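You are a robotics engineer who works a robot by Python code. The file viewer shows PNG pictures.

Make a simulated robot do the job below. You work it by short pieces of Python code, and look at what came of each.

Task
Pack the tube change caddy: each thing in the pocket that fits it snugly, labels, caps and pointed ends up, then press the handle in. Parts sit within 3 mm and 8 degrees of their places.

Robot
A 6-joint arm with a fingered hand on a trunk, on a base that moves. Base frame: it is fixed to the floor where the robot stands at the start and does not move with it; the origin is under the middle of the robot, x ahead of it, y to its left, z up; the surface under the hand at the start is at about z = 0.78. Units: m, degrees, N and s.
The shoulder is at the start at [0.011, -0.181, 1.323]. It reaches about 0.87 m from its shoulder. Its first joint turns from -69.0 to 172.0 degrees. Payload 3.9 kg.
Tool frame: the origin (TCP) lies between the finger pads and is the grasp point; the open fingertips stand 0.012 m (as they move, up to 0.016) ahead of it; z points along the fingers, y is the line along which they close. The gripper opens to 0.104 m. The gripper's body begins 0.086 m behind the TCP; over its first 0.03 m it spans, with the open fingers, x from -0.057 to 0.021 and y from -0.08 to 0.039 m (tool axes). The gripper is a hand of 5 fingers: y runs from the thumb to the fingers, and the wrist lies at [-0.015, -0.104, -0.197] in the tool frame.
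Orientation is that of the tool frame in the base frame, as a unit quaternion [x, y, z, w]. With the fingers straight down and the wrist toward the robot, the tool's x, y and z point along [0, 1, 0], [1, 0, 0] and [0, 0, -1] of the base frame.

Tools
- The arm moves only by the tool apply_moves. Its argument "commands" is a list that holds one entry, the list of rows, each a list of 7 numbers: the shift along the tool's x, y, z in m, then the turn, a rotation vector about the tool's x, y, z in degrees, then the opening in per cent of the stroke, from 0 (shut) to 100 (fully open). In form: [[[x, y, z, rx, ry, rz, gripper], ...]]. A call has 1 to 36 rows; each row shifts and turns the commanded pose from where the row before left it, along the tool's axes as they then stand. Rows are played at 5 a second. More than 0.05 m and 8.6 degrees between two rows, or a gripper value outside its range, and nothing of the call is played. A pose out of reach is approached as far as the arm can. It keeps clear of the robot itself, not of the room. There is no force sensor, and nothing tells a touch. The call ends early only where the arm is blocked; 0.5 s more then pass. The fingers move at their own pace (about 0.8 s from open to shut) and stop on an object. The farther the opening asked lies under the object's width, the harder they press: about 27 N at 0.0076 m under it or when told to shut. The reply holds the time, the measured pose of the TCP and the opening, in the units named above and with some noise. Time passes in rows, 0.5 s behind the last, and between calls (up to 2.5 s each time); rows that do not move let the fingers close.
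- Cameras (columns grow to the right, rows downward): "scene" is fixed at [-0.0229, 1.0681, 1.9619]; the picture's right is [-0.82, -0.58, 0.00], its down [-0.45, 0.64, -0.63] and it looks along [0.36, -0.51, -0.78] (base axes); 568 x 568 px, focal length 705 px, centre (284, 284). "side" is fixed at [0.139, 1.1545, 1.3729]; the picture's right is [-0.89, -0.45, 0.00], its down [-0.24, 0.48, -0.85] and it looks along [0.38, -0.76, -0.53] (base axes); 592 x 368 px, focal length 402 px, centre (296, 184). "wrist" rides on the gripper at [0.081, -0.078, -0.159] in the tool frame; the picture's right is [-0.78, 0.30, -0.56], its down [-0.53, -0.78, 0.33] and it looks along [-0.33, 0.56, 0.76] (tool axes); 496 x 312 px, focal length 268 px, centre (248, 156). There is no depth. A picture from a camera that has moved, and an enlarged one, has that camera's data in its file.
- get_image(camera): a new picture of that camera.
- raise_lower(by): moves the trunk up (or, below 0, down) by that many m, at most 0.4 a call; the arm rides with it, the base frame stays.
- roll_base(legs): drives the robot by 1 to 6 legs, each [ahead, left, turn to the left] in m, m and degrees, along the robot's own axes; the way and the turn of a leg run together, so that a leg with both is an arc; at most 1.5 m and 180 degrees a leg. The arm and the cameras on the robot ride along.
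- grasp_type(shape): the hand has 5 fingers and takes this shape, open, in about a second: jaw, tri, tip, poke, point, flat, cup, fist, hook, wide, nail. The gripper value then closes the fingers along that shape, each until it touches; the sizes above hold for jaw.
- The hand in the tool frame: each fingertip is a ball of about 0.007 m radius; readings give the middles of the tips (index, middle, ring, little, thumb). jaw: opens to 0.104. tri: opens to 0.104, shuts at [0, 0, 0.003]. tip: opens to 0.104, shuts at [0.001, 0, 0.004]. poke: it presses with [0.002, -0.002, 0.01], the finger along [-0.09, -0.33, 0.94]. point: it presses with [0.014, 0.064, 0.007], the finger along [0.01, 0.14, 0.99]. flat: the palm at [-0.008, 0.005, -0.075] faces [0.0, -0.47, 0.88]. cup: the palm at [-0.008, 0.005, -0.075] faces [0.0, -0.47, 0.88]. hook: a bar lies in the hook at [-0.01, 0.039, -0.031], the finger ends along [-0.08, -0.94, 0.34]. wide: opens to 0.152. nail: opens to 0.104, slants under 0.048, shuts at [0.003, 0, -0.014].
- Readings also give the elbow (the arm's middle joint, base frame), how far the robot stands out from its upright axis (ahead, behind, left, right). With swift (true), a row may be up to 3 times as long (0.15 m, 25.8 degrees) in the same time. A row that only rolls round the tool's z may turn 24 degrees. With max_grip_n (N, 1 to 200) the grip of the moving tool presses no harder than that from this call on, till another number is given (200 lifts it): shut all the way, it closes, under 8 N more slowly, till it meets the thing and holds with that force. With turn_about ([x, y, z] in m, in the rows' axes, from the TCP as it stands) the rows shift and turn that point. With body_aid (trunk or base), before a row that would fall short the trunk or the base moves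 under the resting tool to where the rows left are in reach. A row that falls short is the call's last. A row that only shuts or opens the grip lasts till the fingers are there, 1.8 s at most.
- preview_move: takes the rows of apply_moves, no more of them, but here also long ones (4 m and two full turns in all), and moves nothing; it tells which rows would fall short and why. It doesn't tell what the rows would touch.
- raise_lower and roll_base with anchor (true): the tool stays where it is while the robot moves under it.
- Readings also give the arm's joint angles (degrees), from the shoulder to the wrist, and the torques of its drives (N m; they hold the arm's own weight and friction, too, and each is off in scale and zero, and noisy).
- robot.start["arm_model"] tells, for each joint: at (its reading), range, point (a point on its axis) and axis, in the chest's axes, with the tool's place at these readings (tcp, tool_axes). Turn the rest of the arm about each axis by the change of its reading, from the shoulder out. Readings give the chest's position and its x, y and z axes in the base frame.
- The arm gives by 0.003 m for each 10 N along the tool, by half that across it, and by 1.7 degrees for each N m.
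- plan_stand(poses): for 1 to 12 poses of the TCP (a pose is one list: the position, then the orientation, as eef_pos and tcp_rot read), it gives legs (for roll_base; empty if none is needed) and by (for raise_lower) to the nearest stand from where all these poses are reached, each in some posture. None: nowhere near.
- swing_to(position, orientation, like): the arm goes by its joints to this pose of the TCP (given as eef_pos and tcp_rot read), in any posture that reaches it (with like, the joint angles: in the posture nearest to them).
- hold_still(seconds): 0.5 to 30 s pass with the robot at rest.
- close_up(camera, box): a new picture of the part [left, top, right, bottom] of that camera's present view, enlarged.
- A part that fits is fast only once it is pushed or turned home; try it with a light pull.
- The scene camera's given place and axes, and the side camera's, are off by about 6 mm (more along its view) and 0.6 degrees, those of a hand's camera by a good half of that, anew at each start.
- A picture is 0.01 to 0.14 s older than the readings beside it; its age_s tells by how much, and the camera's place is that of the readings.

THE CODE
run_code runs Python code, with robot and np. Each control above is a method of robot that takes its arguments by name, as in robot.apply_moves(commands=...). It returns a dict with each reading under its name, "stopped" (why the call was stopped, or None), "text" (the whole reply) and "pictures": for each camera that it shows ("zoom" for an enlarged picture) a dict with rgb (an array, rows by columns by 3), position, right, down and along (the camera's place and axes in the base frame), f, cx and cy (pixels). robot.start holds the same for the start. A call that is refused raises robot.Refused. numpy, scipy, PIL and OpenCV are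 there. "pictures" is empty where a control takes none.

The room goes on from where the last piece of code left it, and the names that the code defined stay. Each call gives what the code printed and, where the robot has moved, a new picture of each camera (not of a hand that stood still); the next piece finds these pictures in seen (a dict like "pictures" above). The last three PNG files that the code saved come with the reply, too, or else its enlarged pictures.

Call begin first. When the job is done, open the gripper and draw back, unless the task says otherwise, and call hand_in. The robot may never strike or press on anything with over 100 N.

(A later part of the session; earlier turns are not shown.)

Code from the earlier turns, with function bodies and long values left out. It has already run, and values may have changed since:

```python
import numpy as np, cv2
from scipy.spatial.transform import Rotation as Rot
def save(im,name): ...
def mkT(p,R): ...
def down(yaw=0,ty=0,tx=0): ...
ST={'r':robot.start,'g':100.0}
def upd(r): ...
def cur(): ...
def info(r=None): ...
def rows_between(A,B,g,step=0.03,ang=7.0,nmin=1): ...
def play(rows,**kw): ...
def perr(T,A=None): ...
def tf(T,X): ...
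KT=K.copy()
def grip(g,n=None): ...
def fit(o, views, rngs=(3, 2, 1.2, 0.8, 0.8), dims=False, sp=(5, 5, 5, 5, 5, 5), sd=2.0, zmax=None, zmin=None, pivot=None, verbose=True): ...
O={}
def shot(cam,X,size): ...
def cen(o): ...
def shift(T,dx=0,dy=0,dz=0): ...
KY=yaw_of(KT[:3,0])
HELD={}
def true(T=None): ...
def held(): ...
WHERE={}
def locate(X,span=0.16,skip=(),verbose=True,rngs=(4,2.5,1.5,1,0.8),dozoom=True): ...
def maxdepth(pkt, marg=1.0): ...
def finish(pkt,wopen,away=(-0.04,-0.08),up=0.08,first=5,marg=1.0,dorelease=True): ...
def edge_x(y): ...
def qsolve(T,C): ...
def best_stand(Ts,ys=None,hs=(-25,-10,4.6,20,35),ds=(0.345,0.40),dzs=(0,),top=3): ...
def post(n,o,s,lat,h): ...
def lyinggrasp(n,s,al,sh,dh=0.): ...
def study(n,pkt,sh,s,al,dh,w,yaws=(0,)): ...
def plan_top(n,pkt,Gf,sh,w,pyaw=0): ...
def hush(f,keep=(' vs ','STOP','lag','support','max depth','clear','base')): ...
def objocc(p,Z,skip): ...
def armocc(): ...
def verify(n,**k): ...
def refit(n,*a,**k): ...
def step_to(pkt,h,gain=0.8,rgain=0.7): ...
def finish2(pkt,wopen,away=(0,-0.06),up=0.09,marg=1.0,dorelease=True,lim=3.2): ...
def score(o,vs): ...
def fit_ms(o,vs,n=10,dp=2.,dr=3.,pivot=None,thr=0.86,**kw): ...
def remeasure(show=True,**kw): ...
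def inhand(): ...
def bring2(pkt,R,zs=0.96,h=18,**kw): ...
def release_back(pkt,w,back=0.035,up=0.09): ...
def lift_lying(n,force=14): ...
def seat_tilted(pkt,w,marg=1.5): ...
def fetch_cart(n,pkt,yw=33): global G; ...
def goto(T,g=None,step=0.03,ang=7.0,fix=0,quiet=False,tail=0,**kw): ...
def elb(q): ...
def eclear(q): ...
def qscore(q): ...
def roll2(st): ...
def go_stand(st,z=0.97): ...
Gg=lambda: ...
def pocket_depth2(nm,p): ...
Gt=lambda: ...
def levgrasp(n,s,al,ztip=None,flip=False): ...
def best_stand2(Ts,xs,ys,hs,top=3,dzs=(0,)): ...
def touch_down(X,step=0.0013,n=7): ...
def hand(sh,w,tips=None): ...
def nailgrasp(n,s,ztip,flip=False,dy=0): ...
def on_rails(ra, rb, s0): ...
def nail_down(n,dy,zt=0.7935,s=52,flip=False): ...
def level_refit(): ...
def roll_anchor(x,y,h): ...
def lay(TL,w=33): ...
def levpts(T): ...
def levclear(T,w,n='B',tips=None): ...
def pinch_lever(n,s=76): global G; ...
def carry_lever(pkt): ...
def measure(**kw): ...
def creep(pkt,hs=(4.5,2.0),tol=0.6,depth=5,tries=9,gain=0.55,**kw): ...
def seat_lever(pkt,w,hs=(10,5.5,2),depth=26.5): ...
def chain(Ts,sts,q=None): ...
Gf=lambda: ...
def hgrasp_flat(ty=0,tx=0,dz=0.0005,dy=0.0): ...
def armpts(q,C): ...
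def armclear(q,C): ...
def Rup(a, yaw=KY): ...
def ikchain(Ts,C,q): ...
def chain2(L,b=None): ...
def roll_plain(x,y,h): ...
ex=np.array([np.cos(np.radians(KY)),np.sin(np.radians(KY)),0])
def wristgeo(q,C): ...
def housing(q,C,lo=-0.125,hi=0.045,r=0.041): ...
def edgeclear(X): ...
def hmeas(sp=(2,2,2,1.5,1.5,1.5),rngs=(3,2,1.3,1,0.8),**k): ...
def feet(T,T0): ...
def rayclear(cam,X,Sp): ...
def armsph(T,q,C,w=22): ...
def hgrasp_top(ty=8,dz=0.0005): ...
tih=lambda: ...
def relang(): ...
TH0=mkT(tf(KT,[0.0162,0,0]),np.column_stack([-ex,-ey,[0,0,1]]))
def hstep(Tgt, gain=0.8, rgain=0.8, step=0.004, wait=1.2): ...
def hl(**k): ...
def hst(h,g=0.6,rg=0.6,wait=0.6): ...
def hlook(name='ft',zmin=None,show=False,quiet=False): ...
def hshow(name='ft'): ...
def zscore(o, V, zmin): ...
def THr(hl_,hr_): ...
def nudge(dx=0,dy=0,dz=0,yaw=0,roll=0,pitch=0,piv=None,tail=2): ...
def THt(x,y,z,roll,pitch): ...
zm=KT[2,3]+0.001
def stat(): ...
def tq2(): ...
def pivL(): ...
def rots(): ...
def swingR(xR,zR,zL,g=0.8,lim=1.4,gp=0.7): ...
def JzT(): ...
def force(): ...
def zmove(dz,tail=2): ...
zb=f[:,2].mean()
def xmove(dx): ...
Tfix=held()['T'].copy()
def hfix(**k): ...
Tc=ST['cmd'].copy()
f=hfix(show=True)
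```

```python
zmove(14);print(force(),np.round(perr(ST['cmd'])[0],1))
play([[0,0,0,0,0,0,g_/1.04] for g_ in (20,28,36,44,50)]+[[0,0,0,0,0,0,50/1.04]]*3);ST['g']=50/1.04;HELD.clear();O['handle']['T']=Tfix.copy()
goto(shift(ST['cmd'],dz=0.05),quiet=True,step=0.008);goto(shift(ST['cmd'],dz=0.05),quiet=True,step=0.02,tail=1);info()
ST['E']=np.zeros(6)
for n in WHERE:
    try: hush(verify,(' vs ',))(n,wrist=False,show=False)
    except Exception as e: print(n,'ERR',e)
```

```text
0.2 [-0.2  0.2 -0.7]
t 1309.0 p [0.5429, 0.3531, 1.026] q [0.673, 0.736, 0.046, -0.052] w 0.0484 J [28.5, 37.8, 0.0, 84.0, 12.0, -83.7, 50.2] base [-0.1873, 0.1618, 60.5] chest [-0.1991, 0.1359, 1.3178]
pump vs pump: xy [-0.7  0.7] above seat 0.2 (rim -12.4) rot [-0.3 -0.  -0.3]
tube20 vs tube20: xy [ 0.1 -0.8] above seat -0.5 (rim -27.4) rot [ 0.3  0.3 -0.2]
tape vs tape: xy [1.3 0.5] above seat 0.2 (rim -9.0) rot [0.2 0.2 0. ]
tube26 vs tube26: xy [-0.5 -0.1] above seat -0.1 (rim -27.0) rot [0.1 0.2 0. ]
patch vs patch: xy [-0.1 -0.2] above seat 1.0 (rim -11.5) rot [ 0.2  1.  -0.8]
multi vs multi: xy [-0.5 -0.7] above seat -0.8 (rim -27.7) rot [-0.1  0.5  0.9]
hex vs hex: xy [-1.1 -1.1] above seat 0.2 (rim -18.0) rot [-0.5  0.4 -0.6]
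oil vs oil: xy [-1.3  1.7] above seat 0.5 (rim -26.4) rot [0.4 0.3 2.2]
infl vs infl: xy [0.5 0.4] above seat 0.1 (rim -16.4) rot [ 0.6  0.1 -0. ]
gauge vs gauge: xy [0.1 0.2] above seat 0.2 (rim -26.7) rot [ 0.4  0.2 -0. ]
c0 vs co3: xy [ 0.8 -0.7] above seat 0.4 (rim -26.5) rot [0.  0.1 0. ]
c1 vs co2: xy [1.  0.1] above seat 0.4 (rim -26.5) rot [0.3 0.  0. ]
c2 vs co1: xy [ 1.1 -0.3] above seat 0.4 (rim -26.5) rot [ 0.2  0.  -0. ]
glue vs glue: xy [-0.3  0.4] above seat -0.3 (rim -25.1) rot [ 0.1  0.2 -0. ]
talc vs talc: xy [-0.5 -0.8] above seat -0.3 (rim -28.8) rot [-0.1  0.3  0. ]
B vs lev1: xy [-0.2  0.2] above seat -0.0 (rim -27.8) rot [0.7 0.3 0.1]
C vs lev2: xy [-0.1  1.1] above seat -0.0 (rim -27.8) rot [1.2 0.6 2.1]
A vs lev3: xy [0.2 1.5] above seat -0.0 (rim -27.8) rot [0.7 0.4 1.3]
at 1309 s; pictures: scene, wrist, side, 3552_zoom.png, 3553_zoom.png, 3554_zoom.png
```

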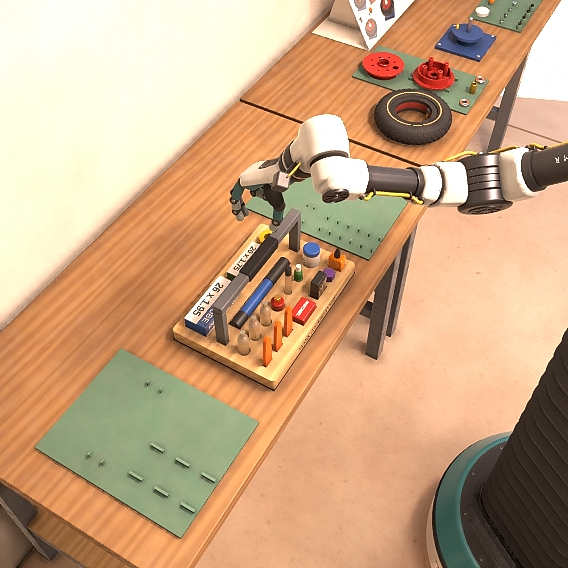

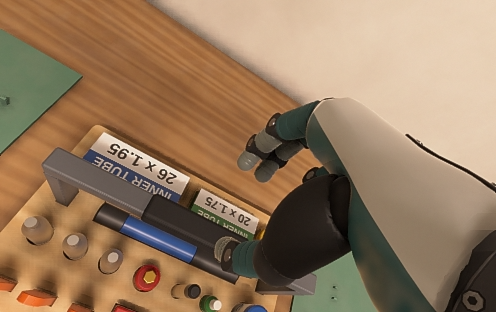

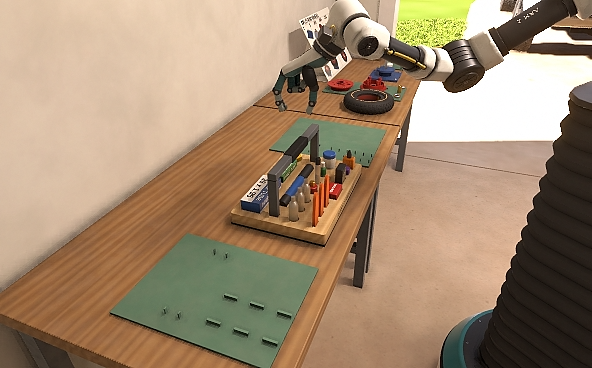

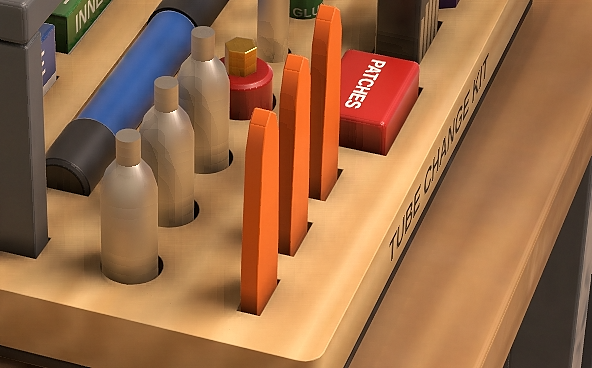

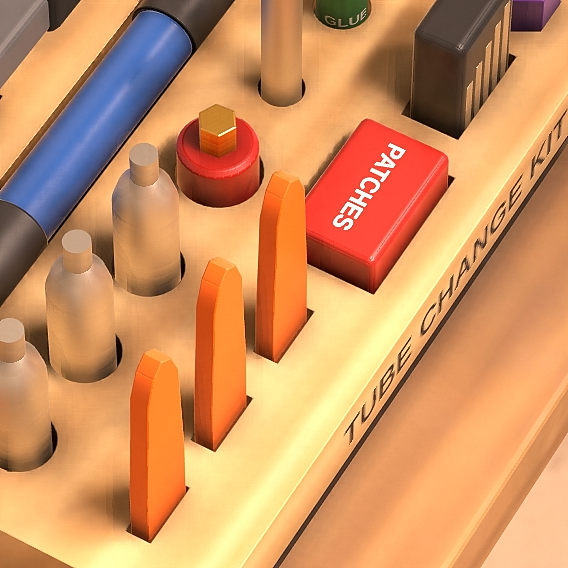

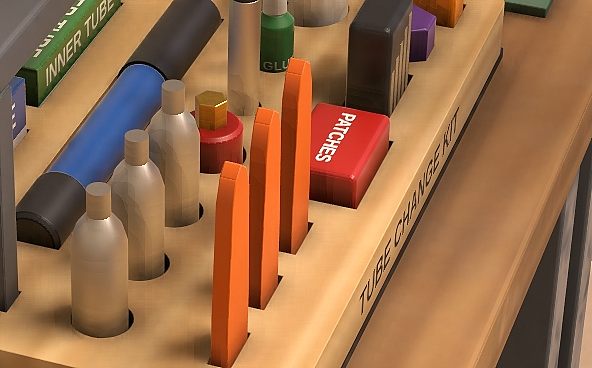

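```python
goto(mkT([0.36,0.40,1.03],down(KY+15,0,0)@Rot.from_euler('x',-15,degrees=True).as_matrix()),quiet=True,step=0.02,tail=1)
roll_plain(-0.29,0.10,60.5);grip(100);info();upd(robot.hold_still(seconds=3))
X=tf(KT,[0,0,0.03]);a=shot('scene',X,0.42);b=shot('side',X,0.3)
save(cv2.resize(a['rgb'],None,fx=1.7,fy=1.7,interpolation=cv2.INTER_CUBIC),'fin1');save(cv2.resize(b['rgb'],None,fx=1.8,fy=1.8,interpolation=cv2.INTER_CUBIC),'fin2')
n_=robot.get_image(camera='scene')['pictures']['scene']['rgb'];save(np.hstack([robot.start['pictures']['scene']['rgb'],n_]),'cmp')
o=dict(O['handle']);vs=[shot('scene',cen(o),0.36),shot('side',cen(o),0.36)];o2=hush(fit,())(o,vs,zmin=zm,sp=(1,1,1,1,1,1));o=o2 if isinstance(o2,dict) else o
print('handle feet',np.round(tf(np.linalg.inv(KT)@o['T'],[[0,-0.14,0],[0,0.14,0]])*1000-[[16.2,140.1,0],[16.2,-140.1,0]],1),np.round(perr(TH0,o['T'])[1],2))
hush(verify,(' vs ',))('oil',wrist=False,show=False)
```

```text
base [-0.2948, 0.0984, 60.5] None None
w 0.0969 [[8.8, 58.4, 2.6], [-9.4, 58.9, 4.3], [-24.8, -6.3, -56.5], [-37.2, -7.6, -62.3], [0.4, -60.3, 0.2]]
t 1318.6 p [0.2586, 0.3386, 1.0323] q [0.573, 0.81, 0.101, 0.073] w 0.0969 J [14.2, 9.4, 0.0, 114.6, -22.8, -87.6, 34.4] base [-0.2946, 0.0985, 60.5] chest [-0.3042, 0.0729, 1.3182]
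handle feet [[  0.1  -0.5 -25.8]
 [ -0.2  -0.3 -25.9]] [-0.01 -0.31  0.05]
oil vs oil: xy [-1.3  1.7] above seat 0.6 (rim -26.3) rot [0.6 0.3 1.8]
at 1325 s; pictures: scene, wrist, side, fin1.png, fin2.png, cmp.png
```

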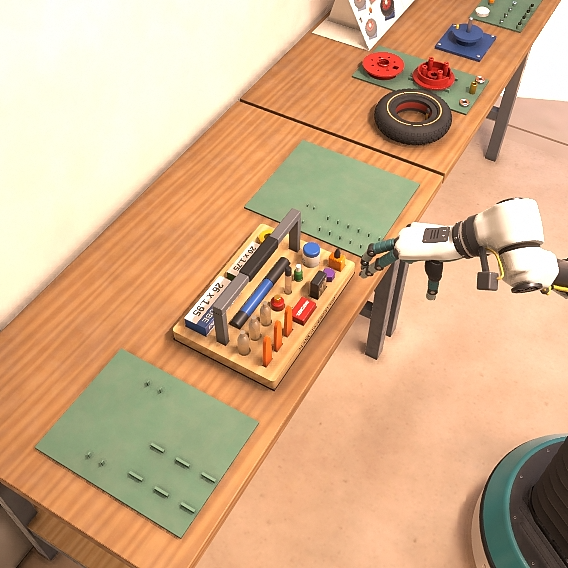

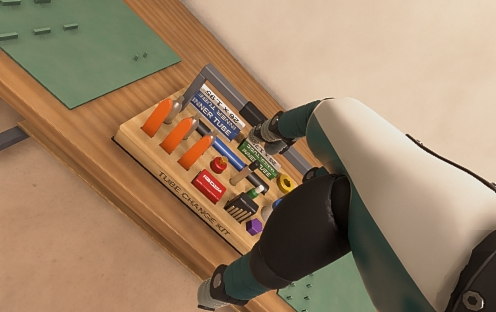

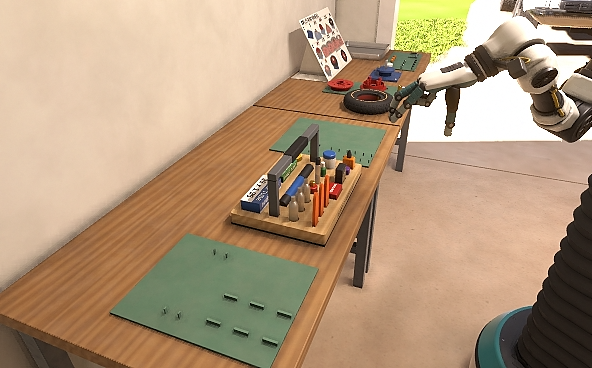

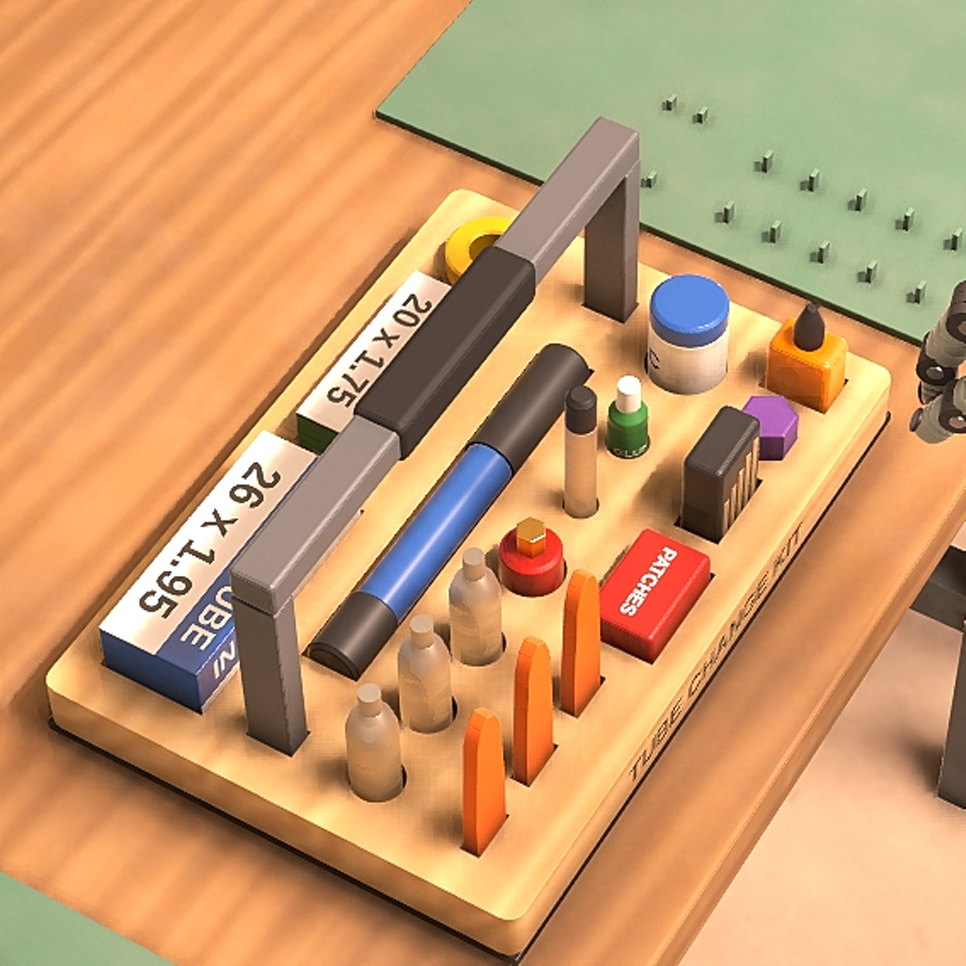

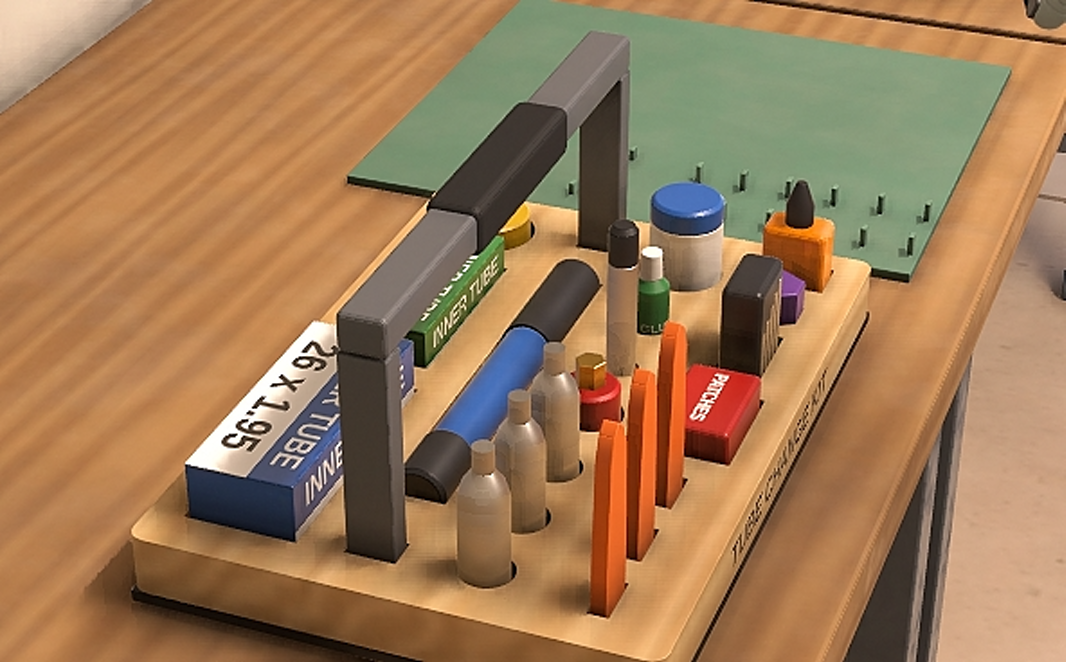

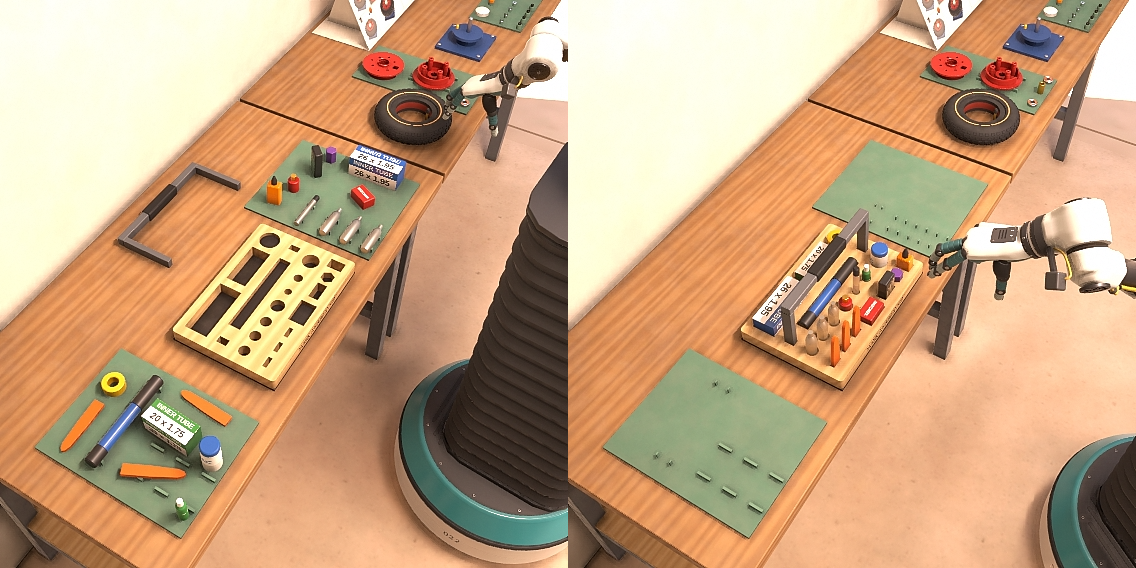

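Request:
hand_in()

```text
Handed in.
```

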